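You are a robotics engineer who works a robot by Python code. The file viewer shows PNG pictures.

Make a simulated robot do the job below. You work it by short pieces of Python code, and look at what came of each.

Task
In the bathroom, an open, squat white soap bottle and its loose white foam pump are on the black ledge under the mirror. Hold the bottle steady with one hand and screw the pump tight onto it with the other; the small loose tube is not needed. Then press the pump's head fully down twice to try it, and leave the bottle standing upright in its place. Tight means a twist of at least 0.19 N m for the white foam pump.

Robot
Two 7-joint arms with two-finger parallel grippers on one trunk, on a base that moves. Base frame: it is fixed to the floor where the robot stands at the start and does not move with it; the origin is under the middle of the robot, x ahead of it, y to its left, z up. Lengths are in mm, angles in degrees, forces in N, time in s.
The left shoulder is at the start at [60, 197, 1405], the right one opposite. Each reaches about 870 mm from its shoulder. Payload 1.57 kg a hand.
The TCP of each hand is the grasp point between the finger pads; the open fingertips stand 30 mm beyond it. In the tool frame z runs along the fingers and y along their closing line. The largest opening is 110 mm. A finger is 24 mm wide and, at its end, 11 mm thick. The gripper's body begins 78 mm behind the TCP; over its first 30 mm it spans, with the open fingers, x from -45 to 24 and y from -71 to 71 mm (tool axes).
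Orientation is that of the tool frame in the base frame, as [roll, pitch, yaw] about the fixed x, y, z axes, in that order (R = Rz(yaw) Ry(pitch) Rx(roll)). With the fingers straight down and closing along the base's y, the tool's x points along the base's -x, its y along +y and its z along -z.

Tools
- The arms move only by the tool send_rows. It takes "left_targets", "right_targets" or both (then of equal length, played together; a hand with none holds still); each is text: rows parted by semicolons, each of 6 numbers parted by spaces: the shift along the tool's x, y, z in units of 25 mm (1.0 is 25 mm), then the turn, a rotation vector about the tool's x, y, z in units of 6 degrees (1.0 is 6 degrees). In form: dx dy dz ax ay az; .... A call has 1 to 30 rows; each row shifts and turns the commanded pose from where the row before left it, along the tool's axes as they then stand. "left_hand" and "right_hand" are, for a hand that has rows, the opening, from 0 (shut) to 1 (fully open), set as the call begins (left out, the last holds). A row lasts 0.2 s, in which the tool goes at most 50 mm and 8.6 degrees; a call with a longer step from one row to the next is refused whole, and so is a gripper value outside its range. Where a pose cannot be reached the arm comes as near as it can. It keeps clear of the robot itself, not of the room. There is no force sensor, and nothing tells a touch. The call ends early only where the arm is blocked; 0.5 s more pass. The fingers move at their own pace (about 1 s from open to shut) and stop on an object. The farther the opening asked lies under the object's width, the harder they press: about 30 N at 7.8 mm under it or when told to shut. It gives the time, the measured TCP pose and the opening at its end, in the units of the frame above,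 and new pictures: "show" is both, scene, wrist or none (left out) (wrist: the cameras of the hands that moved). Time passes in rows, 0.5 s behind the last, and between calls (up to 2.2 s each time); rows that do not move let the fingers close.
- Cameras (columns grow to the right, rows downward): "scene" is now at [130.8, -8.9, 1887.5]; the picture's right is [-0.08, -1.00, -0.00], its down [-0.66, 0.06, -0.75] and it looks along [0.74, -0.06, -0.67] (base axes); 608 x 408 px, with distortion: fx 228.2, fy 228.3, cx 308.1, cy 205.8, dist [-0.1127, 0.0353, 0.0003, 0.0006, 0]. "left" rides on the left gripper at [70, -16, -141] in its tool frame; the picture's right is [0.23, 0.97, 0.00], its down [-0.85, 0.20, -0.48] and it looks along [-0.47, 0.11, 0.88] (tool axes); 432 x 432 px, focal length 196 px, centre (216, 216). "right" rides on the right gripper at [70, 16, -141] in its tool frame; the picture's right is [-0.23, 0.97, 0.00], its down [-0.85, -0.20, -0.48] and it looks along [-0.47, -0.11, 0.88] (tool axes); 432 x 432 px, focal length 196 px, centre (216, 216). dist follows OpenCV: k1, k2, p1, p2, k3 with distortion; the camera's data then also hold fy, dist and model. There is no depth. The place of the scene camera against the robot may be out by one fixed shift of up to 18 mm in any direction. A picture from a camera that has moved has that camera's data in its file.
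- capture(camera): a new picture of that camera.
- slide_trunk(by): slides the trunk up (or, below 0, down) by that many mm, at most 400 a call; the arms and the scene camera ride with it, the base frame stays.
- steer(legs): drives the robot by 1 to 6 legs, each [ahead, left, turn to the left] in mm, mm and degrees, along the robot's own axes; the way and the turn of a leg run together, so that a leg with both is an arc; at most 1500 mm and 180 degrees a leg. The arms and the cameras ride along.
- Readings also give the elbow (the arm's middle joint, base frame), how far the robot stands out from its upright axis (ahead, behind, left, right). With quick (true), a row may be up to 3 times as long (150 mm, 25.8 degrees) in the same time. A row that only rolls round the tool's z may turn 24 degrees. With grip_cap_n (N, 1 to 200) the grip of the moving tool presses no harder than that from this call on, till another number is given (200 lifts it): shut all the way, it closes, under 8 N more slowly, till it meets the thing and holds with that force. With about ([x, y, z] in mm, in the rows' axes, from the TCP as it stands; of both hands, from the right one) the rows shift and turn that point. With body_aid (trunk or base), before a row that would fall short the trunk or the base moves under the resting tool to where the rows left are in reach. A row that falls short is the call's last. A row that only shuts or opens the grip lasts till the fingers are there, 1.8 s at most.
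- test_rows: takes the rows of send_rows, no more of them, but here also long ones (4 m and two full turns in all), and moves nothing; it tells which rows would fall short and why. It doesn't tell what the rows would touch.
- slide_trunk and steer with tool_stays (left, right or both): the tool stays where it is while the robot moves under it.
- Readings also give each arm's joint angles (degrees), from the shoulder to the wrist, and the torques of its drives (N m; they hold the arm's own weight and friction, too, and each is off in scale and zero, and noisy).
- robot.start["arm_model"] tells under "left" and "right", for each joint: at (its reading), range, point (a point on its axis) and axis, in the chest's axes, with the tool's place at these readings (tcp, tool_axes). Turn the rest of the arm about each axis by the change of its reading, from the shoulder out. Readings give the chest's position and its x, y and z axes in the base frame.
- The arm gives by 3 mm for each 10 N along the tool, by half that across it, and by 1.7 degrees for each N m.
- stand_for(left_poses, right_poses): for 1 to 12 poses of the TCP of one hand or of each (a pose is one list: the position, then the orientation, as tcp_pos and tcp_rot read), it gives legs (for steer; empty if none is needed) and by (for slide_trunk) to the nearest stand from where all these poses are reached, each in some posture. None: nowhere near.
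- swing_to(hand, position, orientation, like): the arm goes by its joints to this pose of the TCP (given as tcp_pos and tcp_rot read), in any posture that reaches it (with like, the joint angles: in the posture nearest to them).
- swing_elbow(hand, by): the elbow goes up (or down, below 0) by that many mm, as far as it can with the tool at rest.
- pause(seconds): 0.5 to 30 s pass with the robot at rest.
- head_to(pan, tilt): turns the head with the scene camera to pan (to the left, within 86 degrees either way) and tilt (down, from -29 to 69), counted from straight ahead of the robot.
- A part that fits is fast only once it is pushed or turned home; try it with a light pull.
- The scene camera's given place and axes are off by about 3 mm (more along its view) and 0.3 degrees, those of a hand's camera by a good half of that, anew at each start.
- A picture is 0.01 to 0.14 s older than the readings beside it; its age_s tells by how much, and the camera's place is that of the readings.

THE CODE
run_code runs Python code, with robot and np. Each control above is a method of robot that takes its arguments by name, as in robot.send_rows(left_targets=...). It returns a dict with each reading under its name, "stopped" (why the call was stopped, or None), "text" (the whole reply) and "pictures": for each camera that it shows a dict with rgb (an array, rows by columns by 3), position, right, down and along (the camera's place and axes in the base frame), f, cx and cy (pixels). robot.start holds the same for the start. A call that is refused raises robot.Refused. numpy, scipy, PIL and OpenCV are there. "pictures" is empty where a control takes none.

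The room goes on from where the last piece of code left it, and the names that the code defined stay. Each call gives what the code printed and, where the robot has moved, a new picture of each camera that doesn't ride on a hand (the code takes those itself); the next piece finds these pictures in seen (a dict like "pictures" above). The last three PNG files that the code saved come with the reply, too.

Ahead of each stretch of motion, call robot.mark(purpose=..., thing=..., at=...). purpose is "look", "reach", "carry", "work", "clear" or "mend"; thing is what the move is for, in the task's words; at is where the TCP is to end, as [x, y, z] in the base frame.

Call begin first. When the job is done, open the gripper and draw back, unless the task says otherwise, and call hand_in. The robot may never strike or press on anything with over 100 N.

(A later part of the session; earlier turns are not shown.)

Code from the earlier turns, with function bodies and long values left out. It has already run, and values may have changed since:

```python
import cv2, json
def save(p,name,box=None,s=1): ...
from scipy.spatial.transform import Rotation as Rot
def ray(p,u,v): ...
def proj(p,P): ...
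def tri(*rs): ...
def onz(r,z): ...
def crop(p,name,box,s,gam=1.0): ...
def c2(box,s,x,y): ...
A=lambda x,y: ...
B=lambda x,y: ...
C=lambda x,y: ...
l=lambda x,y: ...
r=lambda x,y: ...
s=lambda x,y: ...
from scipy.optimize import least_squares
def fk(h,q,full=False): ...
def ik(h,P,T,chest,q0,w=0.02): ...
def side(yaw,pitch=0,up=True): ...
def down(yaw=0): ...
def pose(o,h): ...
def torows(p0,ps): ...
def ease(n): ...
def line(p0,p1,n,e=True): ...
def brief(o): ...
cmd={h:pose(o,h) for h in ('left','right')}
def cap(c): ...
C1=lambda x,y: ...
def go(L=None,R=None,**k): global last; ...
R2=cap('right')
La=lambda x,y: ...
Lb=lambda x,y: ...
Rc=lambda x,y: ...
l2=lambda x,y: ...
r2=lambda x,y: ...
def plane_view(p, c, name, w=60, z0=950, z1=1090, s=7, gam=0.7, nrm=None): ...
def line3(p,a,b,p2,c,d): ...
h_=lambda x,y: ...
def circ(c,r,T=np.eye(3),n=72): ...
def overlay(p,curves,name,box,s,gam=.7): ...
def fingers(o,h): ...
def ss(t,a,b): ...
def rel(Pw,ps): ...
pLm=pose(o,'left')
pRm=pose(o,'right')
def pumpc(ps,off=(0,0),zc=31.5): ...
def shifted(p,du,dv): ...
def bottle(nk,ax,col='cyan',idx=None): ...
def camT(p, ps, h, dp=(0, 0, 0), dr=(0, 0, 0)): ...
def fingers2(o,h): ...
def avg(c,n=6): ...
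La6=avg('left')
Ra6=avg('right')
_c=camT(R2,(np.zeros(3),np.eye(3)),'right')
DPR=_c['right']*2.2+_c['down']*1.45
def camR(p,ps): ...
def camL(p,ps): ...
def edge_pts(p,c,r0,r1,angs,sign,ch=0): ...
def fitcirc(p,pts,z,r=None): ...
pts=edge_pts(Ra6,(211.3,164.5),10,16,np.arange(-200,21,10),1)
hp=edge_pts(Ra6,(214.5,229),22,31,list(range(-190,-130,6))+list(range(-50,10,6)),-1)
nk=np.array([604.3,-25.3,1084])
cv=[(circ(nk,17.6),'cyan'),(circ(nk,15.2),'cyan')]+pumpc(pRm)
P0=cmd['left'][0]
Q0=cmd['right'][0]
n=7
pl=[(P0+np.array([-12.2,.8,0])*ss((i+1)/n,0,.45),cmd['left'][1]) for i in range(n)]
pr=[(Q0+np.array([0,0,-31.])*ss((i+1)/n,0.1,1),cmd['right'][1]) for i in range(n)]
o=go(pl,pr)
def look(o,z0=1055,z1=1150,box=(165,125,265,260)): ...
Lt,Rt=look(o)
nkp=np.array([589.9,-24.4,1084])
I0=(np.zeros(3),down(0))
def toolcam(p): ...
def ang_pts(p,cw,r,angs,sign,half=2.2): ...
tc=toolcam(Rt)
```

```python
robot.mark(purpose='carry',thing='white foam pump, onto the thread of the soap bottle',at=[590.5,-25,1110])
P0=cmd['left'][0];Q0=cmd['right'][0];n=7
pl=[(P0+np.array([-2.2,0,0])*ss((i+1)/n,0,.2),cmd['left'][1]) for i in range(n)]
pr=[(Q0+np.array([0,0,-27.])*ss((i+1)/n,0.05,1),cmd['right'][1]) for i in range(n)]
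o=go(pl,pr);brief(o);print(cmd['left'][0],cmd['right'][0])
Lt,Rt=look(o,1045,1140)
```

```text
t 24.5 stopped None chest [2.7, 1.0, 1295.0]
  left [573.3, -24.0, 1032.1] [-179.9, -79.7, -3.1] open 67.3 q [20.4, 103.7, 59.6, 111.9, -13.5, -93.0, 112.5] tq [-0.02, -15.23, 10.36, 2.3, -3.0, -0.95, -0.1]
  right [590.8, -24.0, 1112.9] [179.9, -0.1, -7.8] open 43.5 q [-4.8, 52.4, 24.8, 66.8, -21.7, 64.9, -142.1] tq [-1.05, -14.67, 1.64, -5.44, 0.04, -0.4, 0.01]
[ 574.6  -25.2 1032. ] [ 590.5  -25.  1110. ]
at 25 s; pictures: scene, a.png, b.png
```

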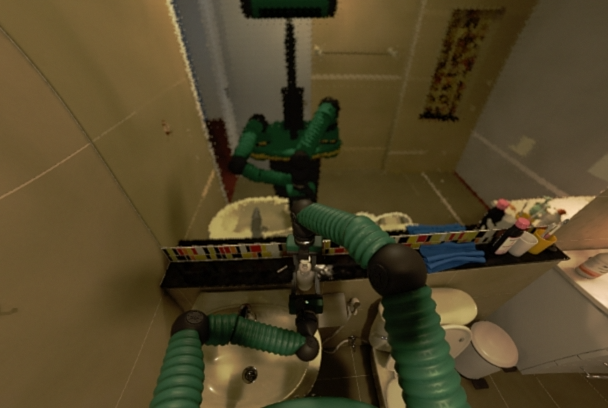

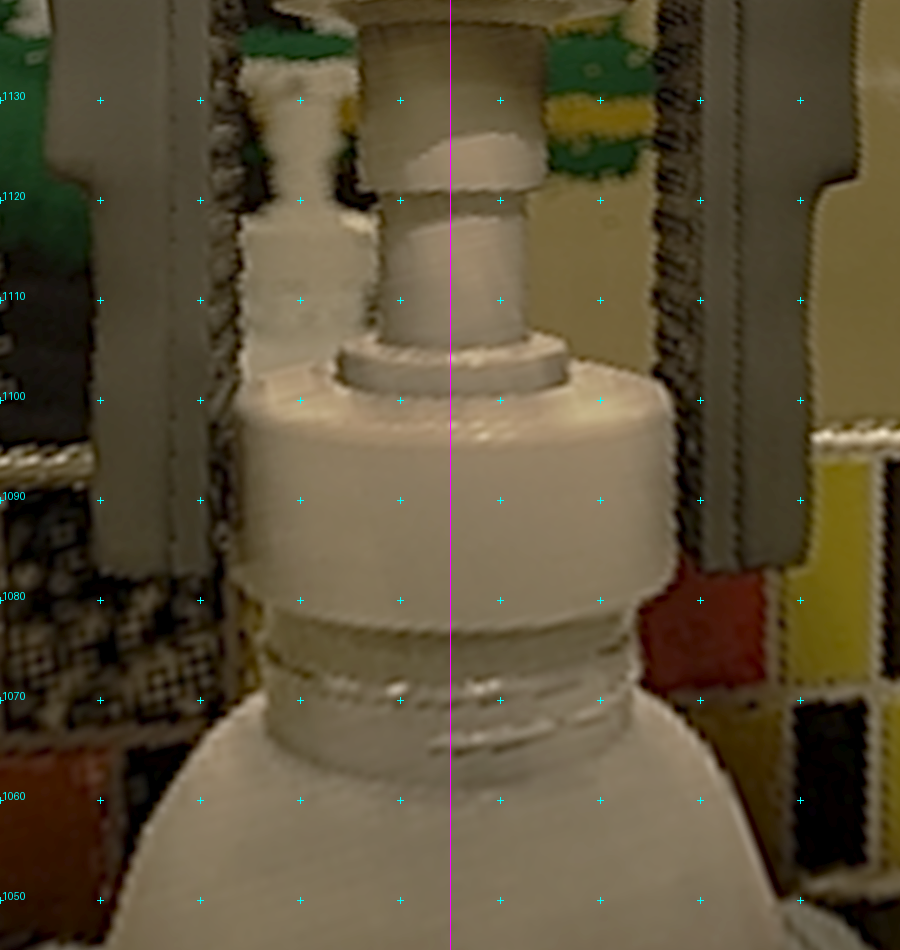

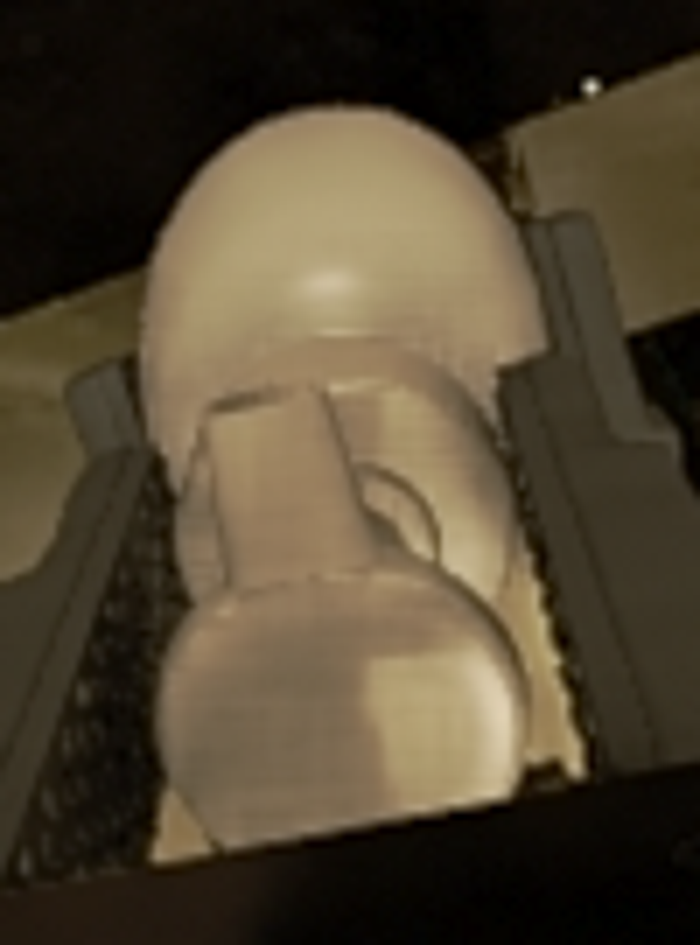

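```python
def screw(steps,pitch=4.2,dz0=0.):
    P,T=cmd['right'];out=[];tot=0
    for i,a in enumerate(steps):
        tot+=a
        out.append((P+np.array([0,0,-pitch*tot/360-dz0*(i+1)/len(steps)]),T@Rot.from_euler('z',a,degrees=True).as_matrix()))
    return out
turned=0
robot.mark(purpose='work',thing='screw the white foam pump onto the soap bottle',at=[590.5,-25,1108])
st=[8,14,18,20,20,20,20,20,20,12]
try:
    o=go(None,screw(st))
except robot.Refused as e:
    print('refused',e);st=[8.19]*21;o=go(None,screw(st))
turned+=sum(st);brief(o);print(turned,cmd['right'][0])
Lt,Rt=look(o,1045,1140)
```

```text
t 27.2 stopped None chest [2.7, 1.0, 1295.0]
  left [574.0, -24.7, 1032.4] [179.5, -80.0, -2.5] open 67.3 q [20.2, 103.7, 59.6, 111.8, -13.9, -93.1, 112.6] tq [-0.06, -13.29, 7.71, 1.86, -1.67, -0.74, -0.01]
  right [591.3, -23.7, 1108.1] [180.0, 0.2, -19.7] open 43.5 q [-5.9, 52.7, 22.5, 66.6, -19.7, 64.3, -131.3] tq [-0.22, -18.89, 1.61, -6.45, 0.06, -0.18, 0.08]
172 [ 590.5         -25.         1107.99333333]
at 27 s; pictures: scene, a.png, b.png
```

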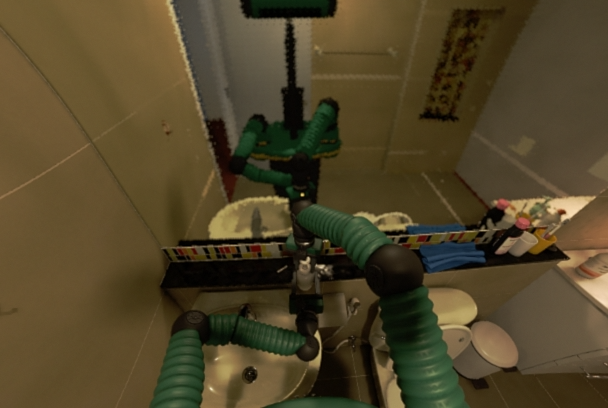

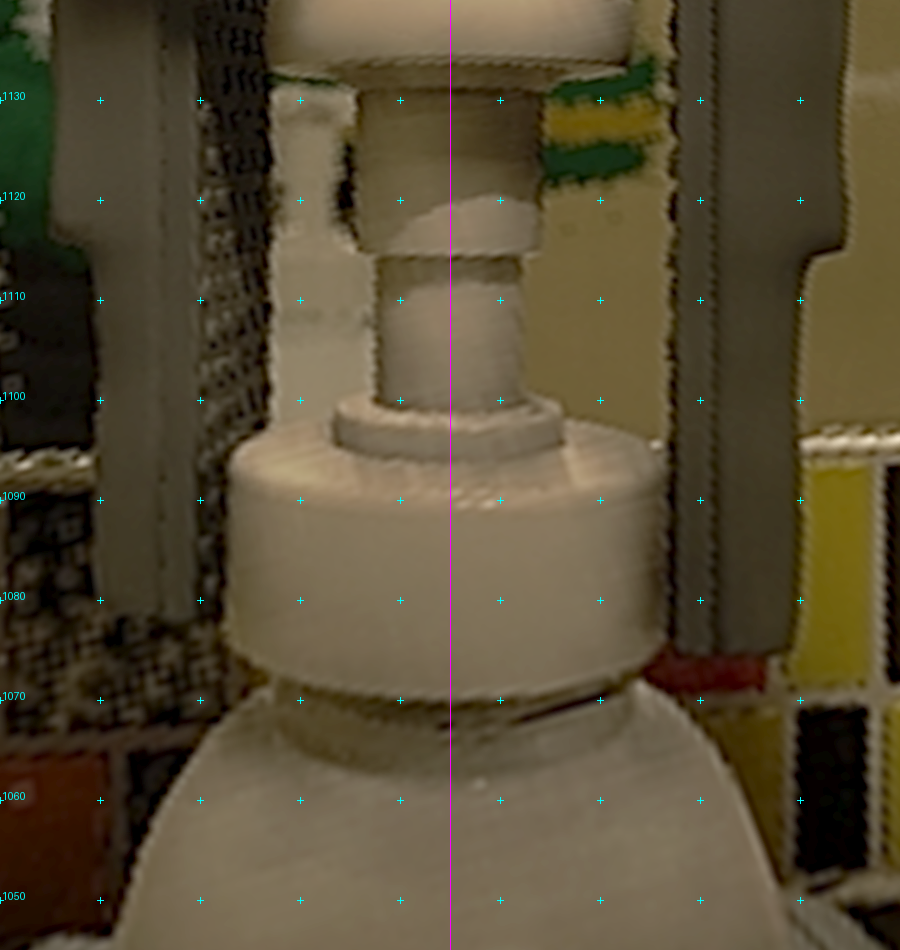

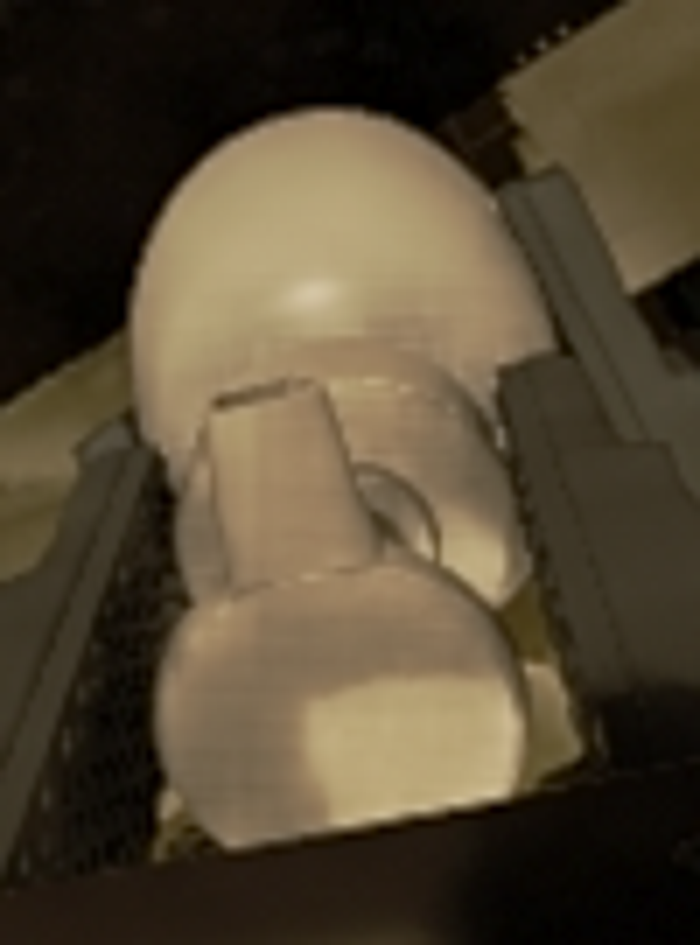

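```python
def screw(steps,pitch=4.2,dz0=0.):
    P,T=cmd['right'];out=[];tot=0
    for i,a in enumerate(steps):
        tot+=a
        out.append((P+np.array([0,0,-pitch*tot/360-dz0*min(1,(i+1)/3)]),T@Rot.from_euler('z',tot,degrees=True).as_matrix()))
    return out
turned=12
st=[8,14,18,20,20,20,20,20,18,10]
print(torows(cmd['right'],screw(st,dz0=1.2)))
try:
    o=go(None,screw(st,dz0=1.2))
except robot.Refused as e:
    print('refused',e);st=[8.4]*20;o=go(None,screw(st,dz0=1.2))
turned+=sum(st);brief(o);print(turned,cmd['right'][0])
Lt,Rt=look(o,1045,1140)
```

```text
-0.0000 -0.0000 0.0197 0.0000 0.0000 1.3333; -0.0000 -0.0000 0.0225 -0.0000 -0.0000 2.3333; -0.0000 -0.0000 0.0244 0.0000 0.0000 3.0000; -0.0000 -0.0000 0.0093 0.0000 0.0000 3.3333; -0.0000 -0.0000 0.0093 -0.0000 -0.0000 3.3333; -0.0000 0.0000 0.0093 0.0000 -0.0000 3.3333; -0.0000 0.0000 0.0093 0.0000 0.0000 3.3333; -0.0000 0.0000 0.0093 -0.0000 -0.0000 3.3333; -0.0000 0.0000 0.0084 0.0000 0.0000 3.0000; -0.0000 0.0000 0.0047 -0.0000 -0.0000 1.6667
t 29.5 stopped None chest [2.7, 1.3, 1295.0]
  left [574.2, -24.6, 1032.0] [179.8, -80.0, -2.8] open 67.3 q [20.2, 103.7, 59.6, 111.7, -13.8, -93.0, 112.6] tq [0.13, -13.93, 8.14, 1.88, -1.99, -0.93, 0.0]
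  right [590.0, -23.8, 1106.8] [-179.6, -0.3, 171.9] open 43.5 q [-24.4, 51.7, -11.3, 66.1, 9.6, 63.4, 21.0] tq [-0.47, -17.06, -1.72, -6.57, 0.0, -0.06, 0.05]
180 [ 590.5         -25.         1104.83333333]
at 29 s; pictures: scene, a.png, b.png
```

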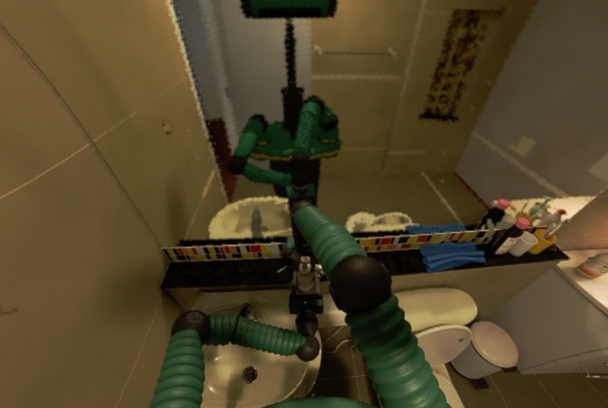

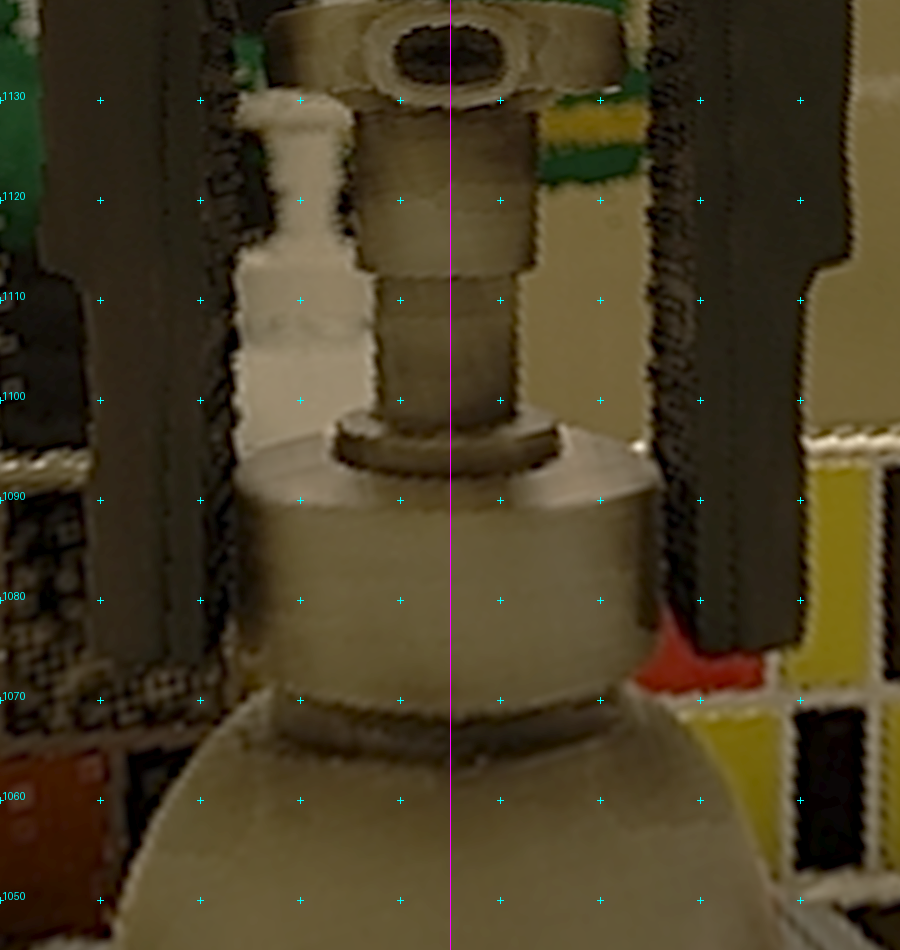

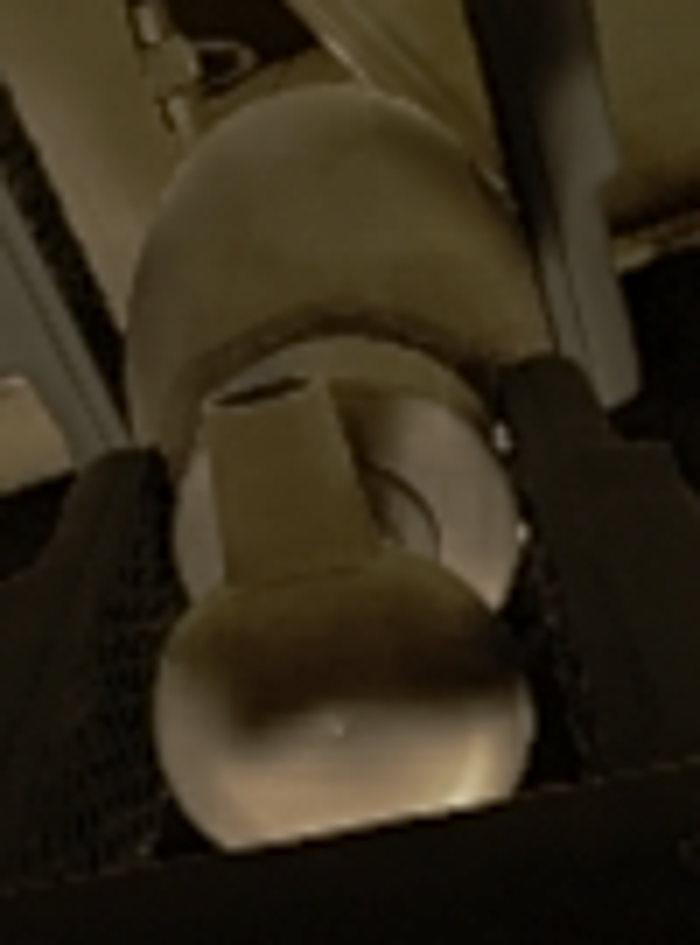

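```python
st=[10,18,20,20,20,20,20,18,10]
ps_=screw(st)
tr=robot.test_rows(right_targets=torows(cmd['right'],ps_));print(tr['text'])
if 'every row is in reach' in tr['text']:
    o=go(None,ps_);turned+=sum(st);brief(o);print(turned,cmd['right'][0])
    Lt,Rt=look(o,1045,1140)
    print([l for l in o['text'].split('\n') if 'allow' in l])
```

```text
every row is in reach
t 31.6 stopped None chest [3.4, 1.1, 1293.4]
  left [573.8, -24.6, 1032.6] [-178.0, -80.1, -5.0] open 67.3 q [20.3, 103.4, 59.7, 112.1, -13.6, -93.1, 112.1] tq [1.51, -13.62, 7.23, 0.82, -1.23, -1.36, 0.28]
  right [590.5, -23.8, 1104.6] [179.7, 0.2, 15.9] open 43.7 q [-29.7, 52.8, -21.3, 66.4, 18.4, 64.0, 172.2] tq [0.51, -18.79, -4.1, -6.17, -0.49, -0.3, 0.05]
336 [ 590.5         -25.         1103.01333333]
["right joints allow a turn about the tool's z of: [0.0, -360.0]"]
at 32 s; pictures: scene, a.png, b.png
```

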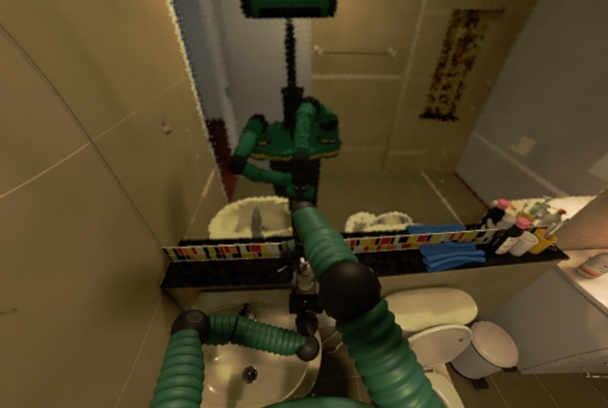

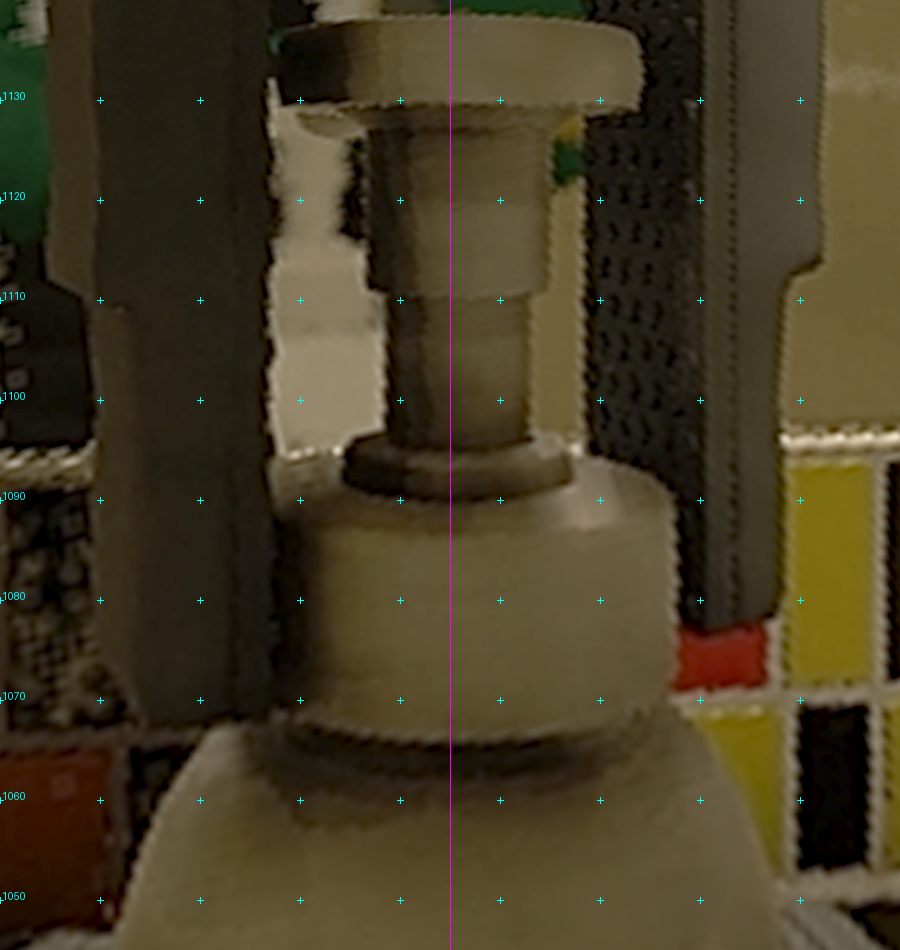

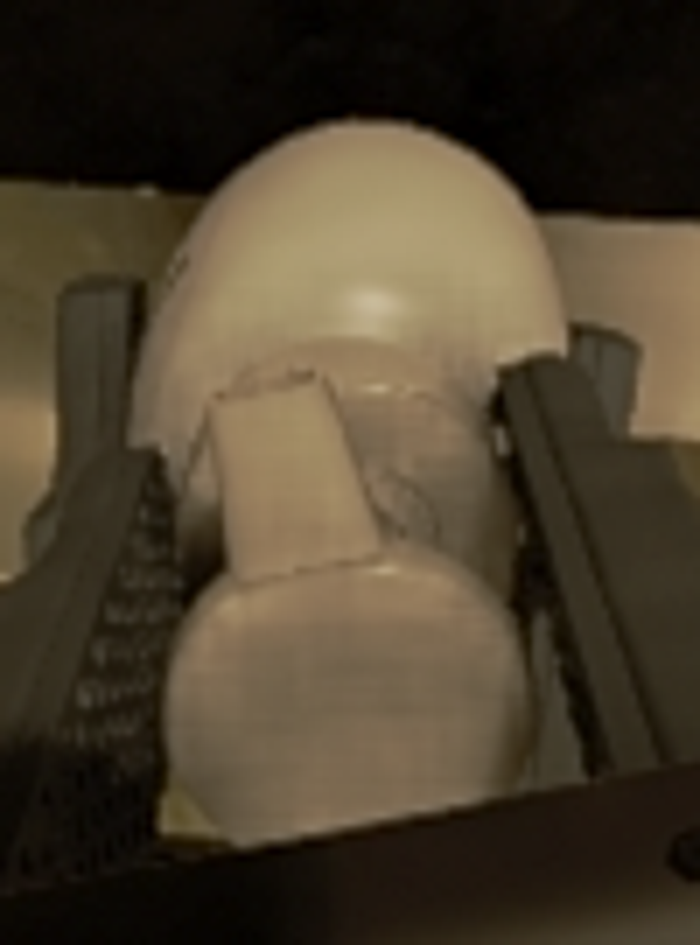

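```python
robot.mark(purpose='work',thing='new grip on the collar of the white foam pump',at=[590.5,-25,1105])
o=go(None,[cmd['right']],right_hand=0.82);print(o['right_opening'],o['time'])
if o['right_opening']>84:
    st=[-12,-22]+[-23.7]*12+[-16,-7.6]
    print(sum(st))
    o=go(None,screw(st,pitch=0,dz0=-1.8));brief(o);print(cmd['right'][0])
    Lt,Rt=look(o,1045,1140)
    tc=toolcam(Rt)
    overlay(tc,[(circ([0,0,-29.5],21.5),'yellow'),(circ([0,0,-12],21.5),'yellow'),(circ([0,0,-9],11.6),'yellow'),(circ([0,0,31.5],18),'yellow')],'b.png',(165,150,265,255),9,.8)
```

```text
90.3 32.3
-342.0
t 36.0 stopped None chest [4.5, -0.1, 1294.1]
  left [572.8, -23.2, 1032.2] [179.8, -80.0, -2.8] open 67.3 q [20.3, 103.6, 59.7, 112.0, -13.8, -93.2, 112.5] tq [0.4, -13.3, 7.66, 1.68, -1.61, -0.57, 0.0]
  right [590.8, -23.8, 1105.8] [179.6, 0.3, -1.7] open 90.3 q [5.2, 59.7, 46.7, 66.0, -42.1, 70.7, -138.5] tq [-0.9, -18.14, 3.58, -5.61, 0.07, -0.05, 0.05]
[ 590.5         -25.         1104.81333333]
at 36 s; pictures: scene, a.png, b.png
```

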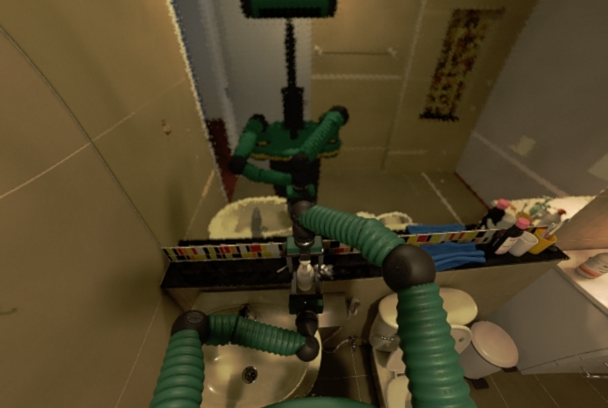

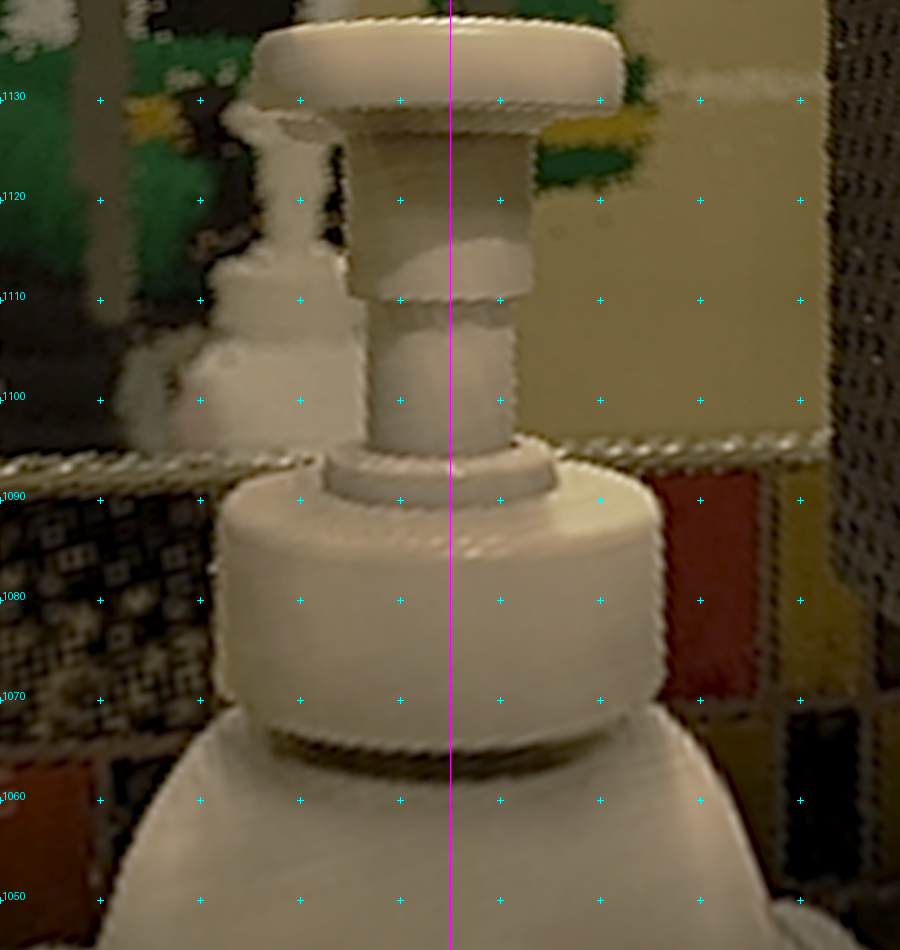

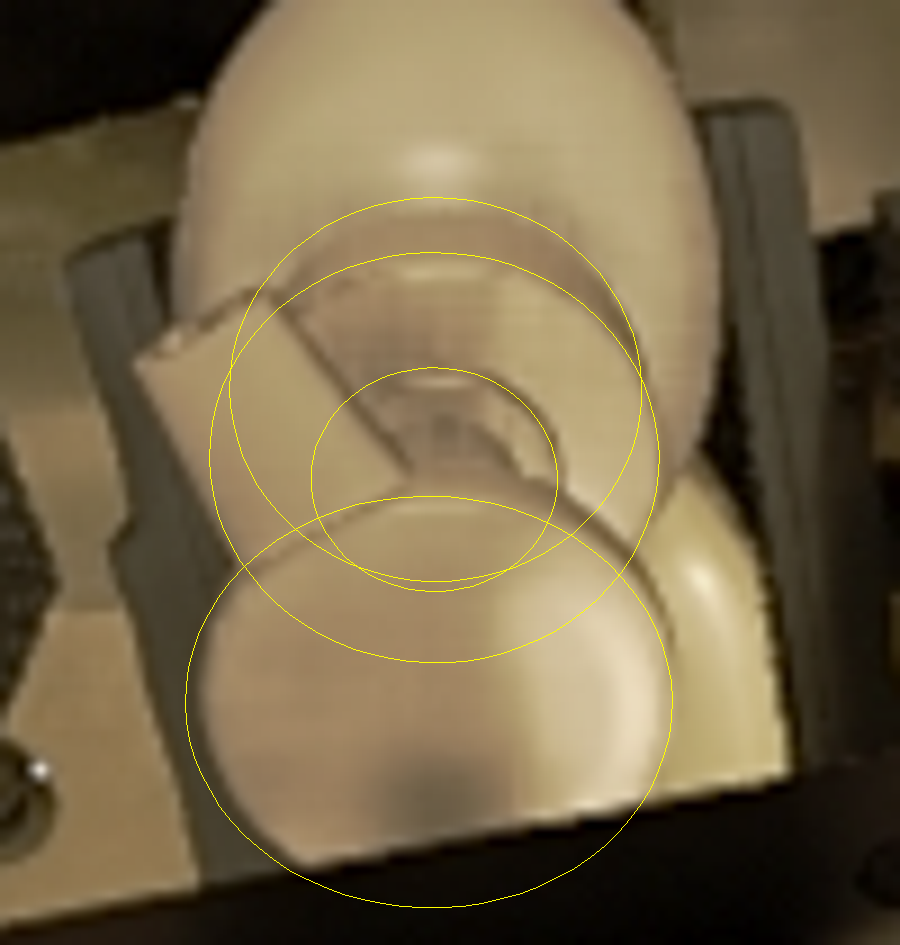

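```python
robot.mark(purpose='work',thing='screw the white foam pump tight onto the soap bottle',at=[590.5,-25,1102])
o=go(None,[cmd['right']],right_hand=0.0,grip_cap_n=10);brief(o)
Rg=avg('right',3);crop(Rg,'c.png',(165,125,265,260),7,.8)
t2=0
st=[10,18,18,14]
o=go(None,screw(st));t2+=sum(st);brief(o);print(t2,cmd['right'][0])
Lt,Rt=look(o,1045,1140)
```

```text
t 40.0 stopped None chest [4.3, 0.0, 1294.1]
  left [572.6, -23.3, 1032.5] [-179.9, -80.0, -3.0] open 67.3 q [20.3, 103.6, 59.7, 112.0, -13.8, -93.3, 112.5] tq [0.59, -12.78, 7.69, 1.14, -1.3, -0.79, -0.02]
  right [590.3, -24.0, 1105.9] [179.9, 0.1, -2.1] open 43.2 q [5.5, 59.4, 46.6, 66.6, -41.9, 70.1, -138.1] tq [0.26, -18.81, 3.71, -5.35, -0.15, -0.13, 0.04]
t 41.3 stopped None chest [3.1, 0.6, 1294.2]
  left [572.8, -21.7, 1032.6] [-179.8, -80.0, -3.1] open 67.3 q [20.3, 103.7, 59.5, 111.8, -13.9, -93.0, 112.6] tq [-1.06, -13.05, 8.67, 3.02, -1.79, -0.39, -0.04]
  right [590.0, -26.1, 1105.1] [179.5, 0.0, -62.1] open 43.2 q [0.9, 56.5, 36.6, 66.3, -32.8, 67.4, -82.3] tq [-1.0, -17.84, 3.44, -6.82, 0.11, -0.77, 0.06]
60 [ 590.5         -25.         1104.11333333]
at 41 s; pictures: scene, c.png, a.png, b.png
```

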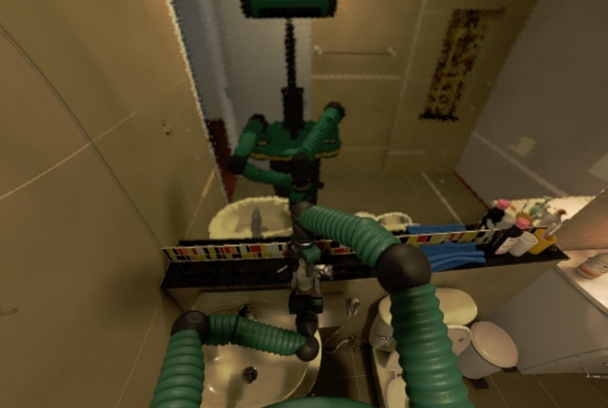

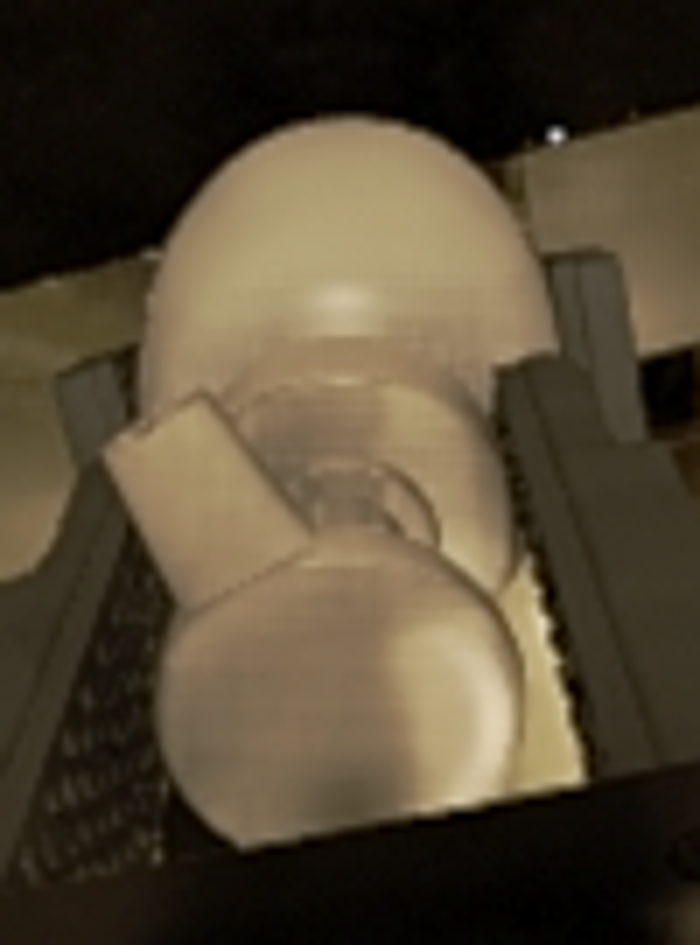

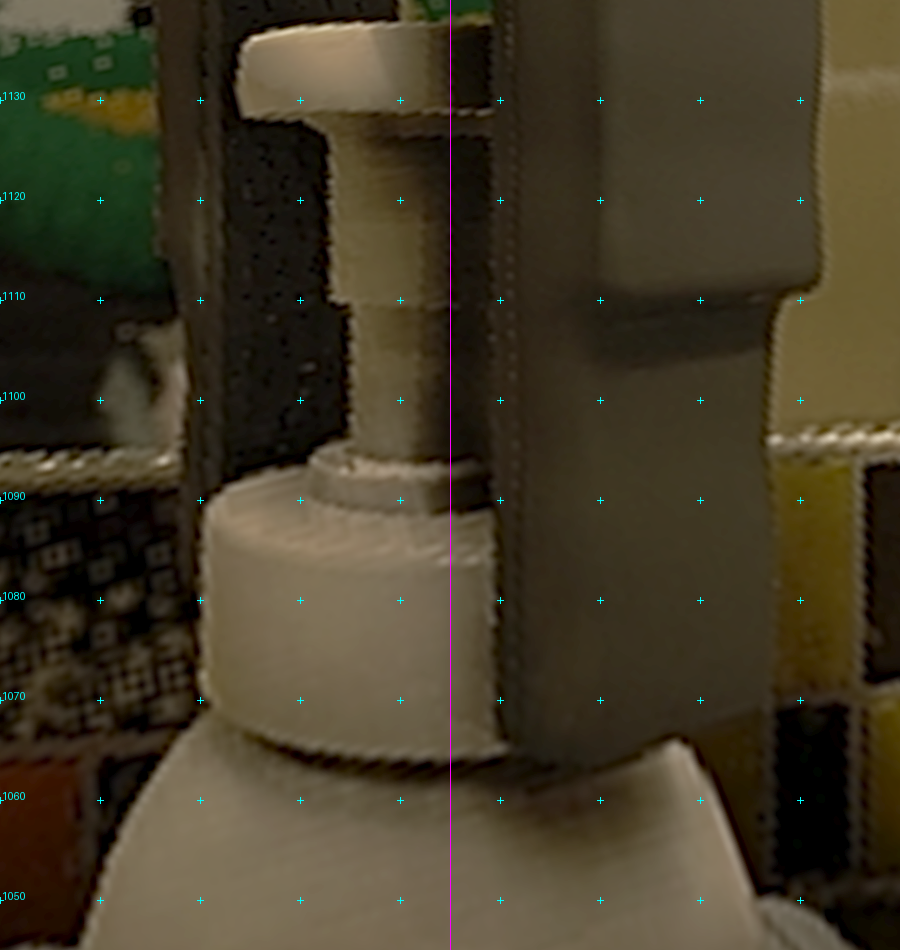

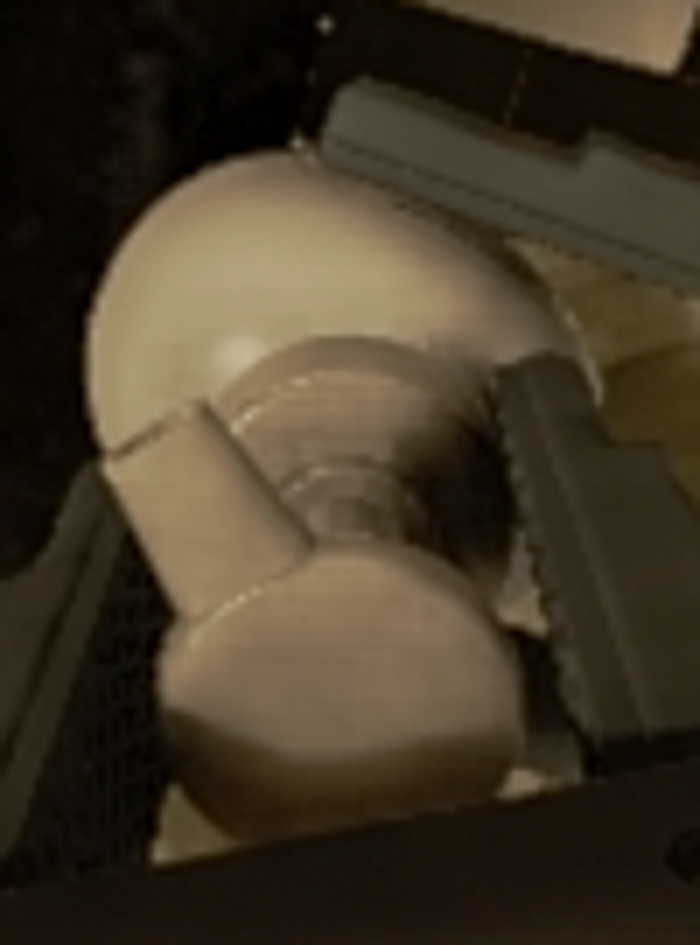

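```python
for k in range(8):
    st=[12,12]
    o=go(None,screw(st));t2+=sum(st)
    print(t2,o['stopped'],o['right_tcp_pos'],o['right_tcp_rot'],o['right_opening'],o['right_joint torques'],o['left_joint torques'])
    if o['right_joint torques'][6]>0.14 or o['stopped']: break
Lt,Rt=look(o,1045,1140)
```

```text
84 None [589.8, -25.7, 1104.9] [179.5, -0.2, -86.1] 43.2 [-2.01, -18.83, 3.19, -7.45, 0.26, -1.04, 0.11] [-1.48, -12.33, 8.01, 3.39, -1.54, -0.02, -0.04]
108 None [589.3, -25.5, 1104.5] [179.8, -0.3, -110.2] 43.2 [-1.52, -18.53, 2.69, -7.56, 0.15, -1.14, 0.01] [-1.56, -12.05, 8.21, 2.82, -1.61, -0.01, -0.17]
132 None [588.6, -25.1, 1103.6] [-179.8, -0.5, -134.1] 43.2 [-1.19, -18.88, 1.69, -7.98, -0.08, -0.98, 0.07] [-1.0, -12.85, 7.59, 2.95, -1.37, -0.17, -0.09]
156 None [589.1, -23.1, 1104.4] [-179.8, -0.5, -158.1] 43.2 [-1.15, -19.86, 1.19, -7.45, 0.05, -0.89, 0.12] [-0.56, -12.24, 7.96, 2.85, -1.49, -0.26, -0.02]
180 None [589.9, -23.2, 1102.7] [-179.6, -0.5, 177.9] 43.2 [-0.07, -19.26, 0.64, -7.21, -0.13, -0.64, 0.01] [-0.03, -12.34, 7.59, 1.98, -1.32, -0.73, 0.2]
204 None [589.5, -22.8, 1102.9] [-179.4, -0.1, 153.9] 43.2 [-0.03, -19.7, -0.8, -7.28, -0.32, -0.58, 0.12] [0.11, -12.9, 7.52, 1.52, -1.27, -0.93, 0.32]
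228 None [591.0, -23.5, 1103.4] [-179.5, -0.1, 130.0] 43.2 [0.48, -20.13, -1.35, -7.69, -0.34, -0.97, 0.08] [0.73, -12.01, 7.16, 2.35, -1.2, -0.86, 0.19]
252 None [589.9, -21.9, 1103.8] [-179.3, 0.2, 105.9] 43.2 [1.18, -19.26, -2.25, -8.12, -0.53, -0.75, 0.11] [0.82, -12.55, 7.19, 1.72, -0.98, -0.88, 0.11]
at 48 s; pictures: scene, a.png, b.png
```

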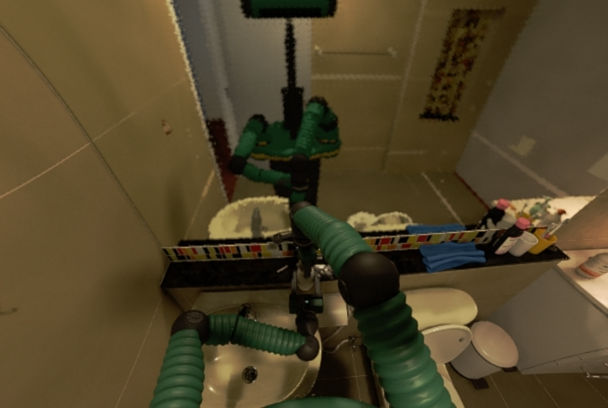

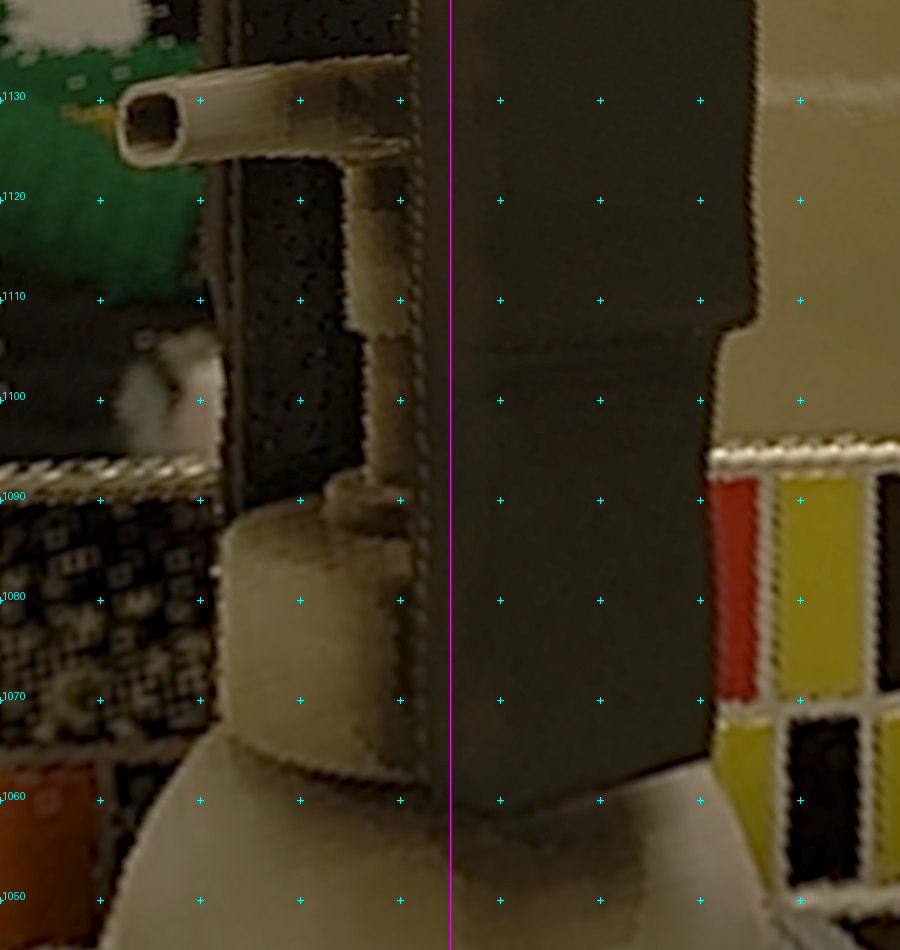

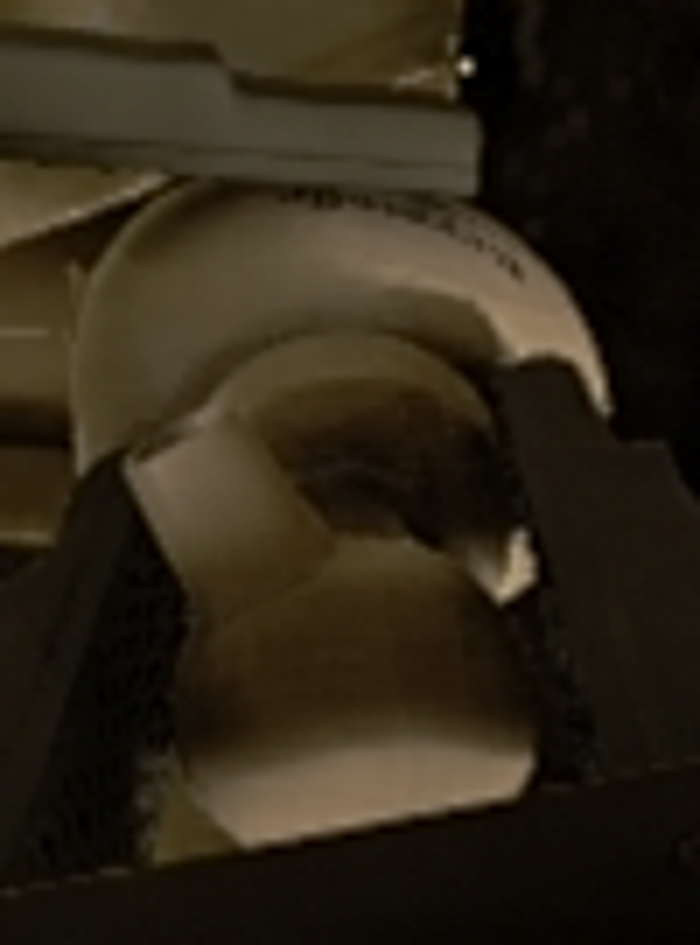

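```python
print(last['right_joint angles'])
for k in range(4):
    st=[8,8]
    ps_=screw(st,pitch=2)
    if 'every row' not in robot.test_rows(right_targets=torows(cmd['right'],ps_))['text']: print('range');break
    o=go(None,ps_);t2+=sum(st)
    print(t2,o['stopped'],o['right_tcp_pos'],o['right_tcp_rot'],o['right_opening'],o['right_joint angles'][6],o['right_joint torques'],o['left_joint torques'])
    if o['right_joint torques'][6]>0.17 or o['stopped']: break
Lt,Rt=look(o,1045,1140)
```

```text
[-19.6, 51.7, -2.2, 65.6, 1.6, 63.3, 91.6]
268 None [590.4, -22.8, 1102.6] [-179.4, 0.3, 89.9] 43.2 105.8 [0.48, -19.4, -2.45, -7.01, -0.51, -0.87, 0.07] [0.6, -12.58, 7.29, 2.0, -1.42, -1.15, 0.1]
284 None [590.2, -23.1, 1102.9] [-179.7, 0.2, 74.1] 43.2 119.8 [0.28, -19.56, -2.73, -6.99, -0.49, -0.48, 0.08] [1.17, -12.09, 7.34, 1.96, -1.06, -1.1, 0.12]
300 None [590.5, -23.1, 1102.8] [-179.9, 0.3, 57.8] 43.2 134.4 [1.04, -19.1, -2.88, -7.43, -0.52, -0.26, 0.06] [1.64, -13.16, 6.95, 1.47, -0.93, -1.02, 0.02]
316 None [591.2, -23.7, 1103.4] [-179.9, 0.2, 42.3] 43.2 148.3 [1.18, -19.0, -3.34, -6.8, -0.35, -0.04, 0.25] [2.01, -12.68, 7.3, 1.19, -0.78, -1.18, 0.25]
at 51 s; pictures: scene, a.png, b.png
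```

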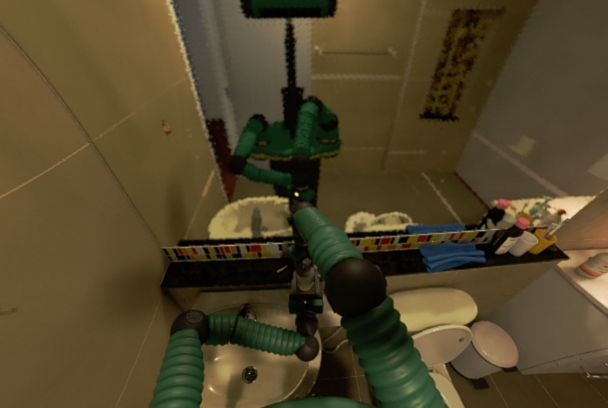

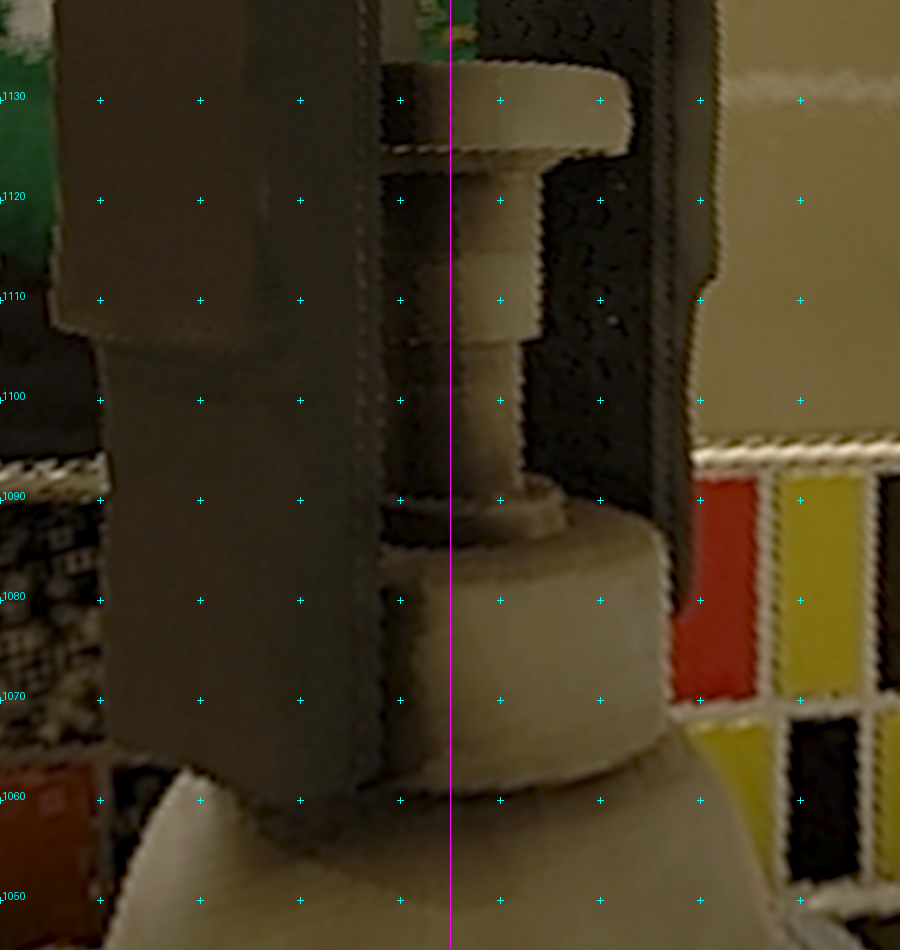

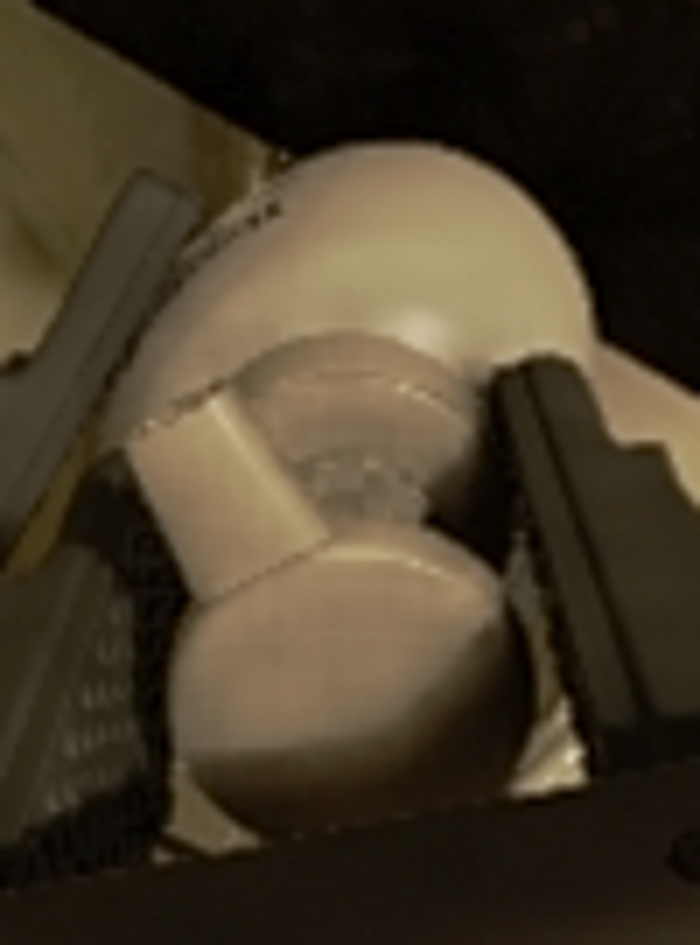

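```python
for k in range(3):
    st=[2.5,2.5]
    o=go(None,screw(st,pitch=2));t2+=sum(st)
    print(t2,o['stopped'],o['right_tcp_pos'],o['right_tcp_rot'],o['right_opening'],o['right_joint angles'][6],o['right_joint torques'],o['left_joint torques'])
    if o['right_joint torques'][6]>0.34 or o['stopped']: break
Lt,Rt=look(o,1045,1140)
```

```text
321.0 None [590.1, -24.0, 1103.5] [179.8, 0.4, 37.6] 43.2 152.6 [0.44, -19.3, -2.94, -6.26, -0.2, 0.23, 0.3] [1.82, -12.61, 7.42, 0.75, -0.78, -1.2, 0.19]
326.0 None [590.1, -24.3, 1103.2] [179.9, 0.4, 32.7] 43.3 157.0 [1.33, -19.01, -3.52, -6.86, -0.24, -0.19, 0.39] [1.82, -13.3, 7.47, 1.29, -0.89, -1.17, 0.1]
at 53 s; pictures: scene, a.png, b.png
```

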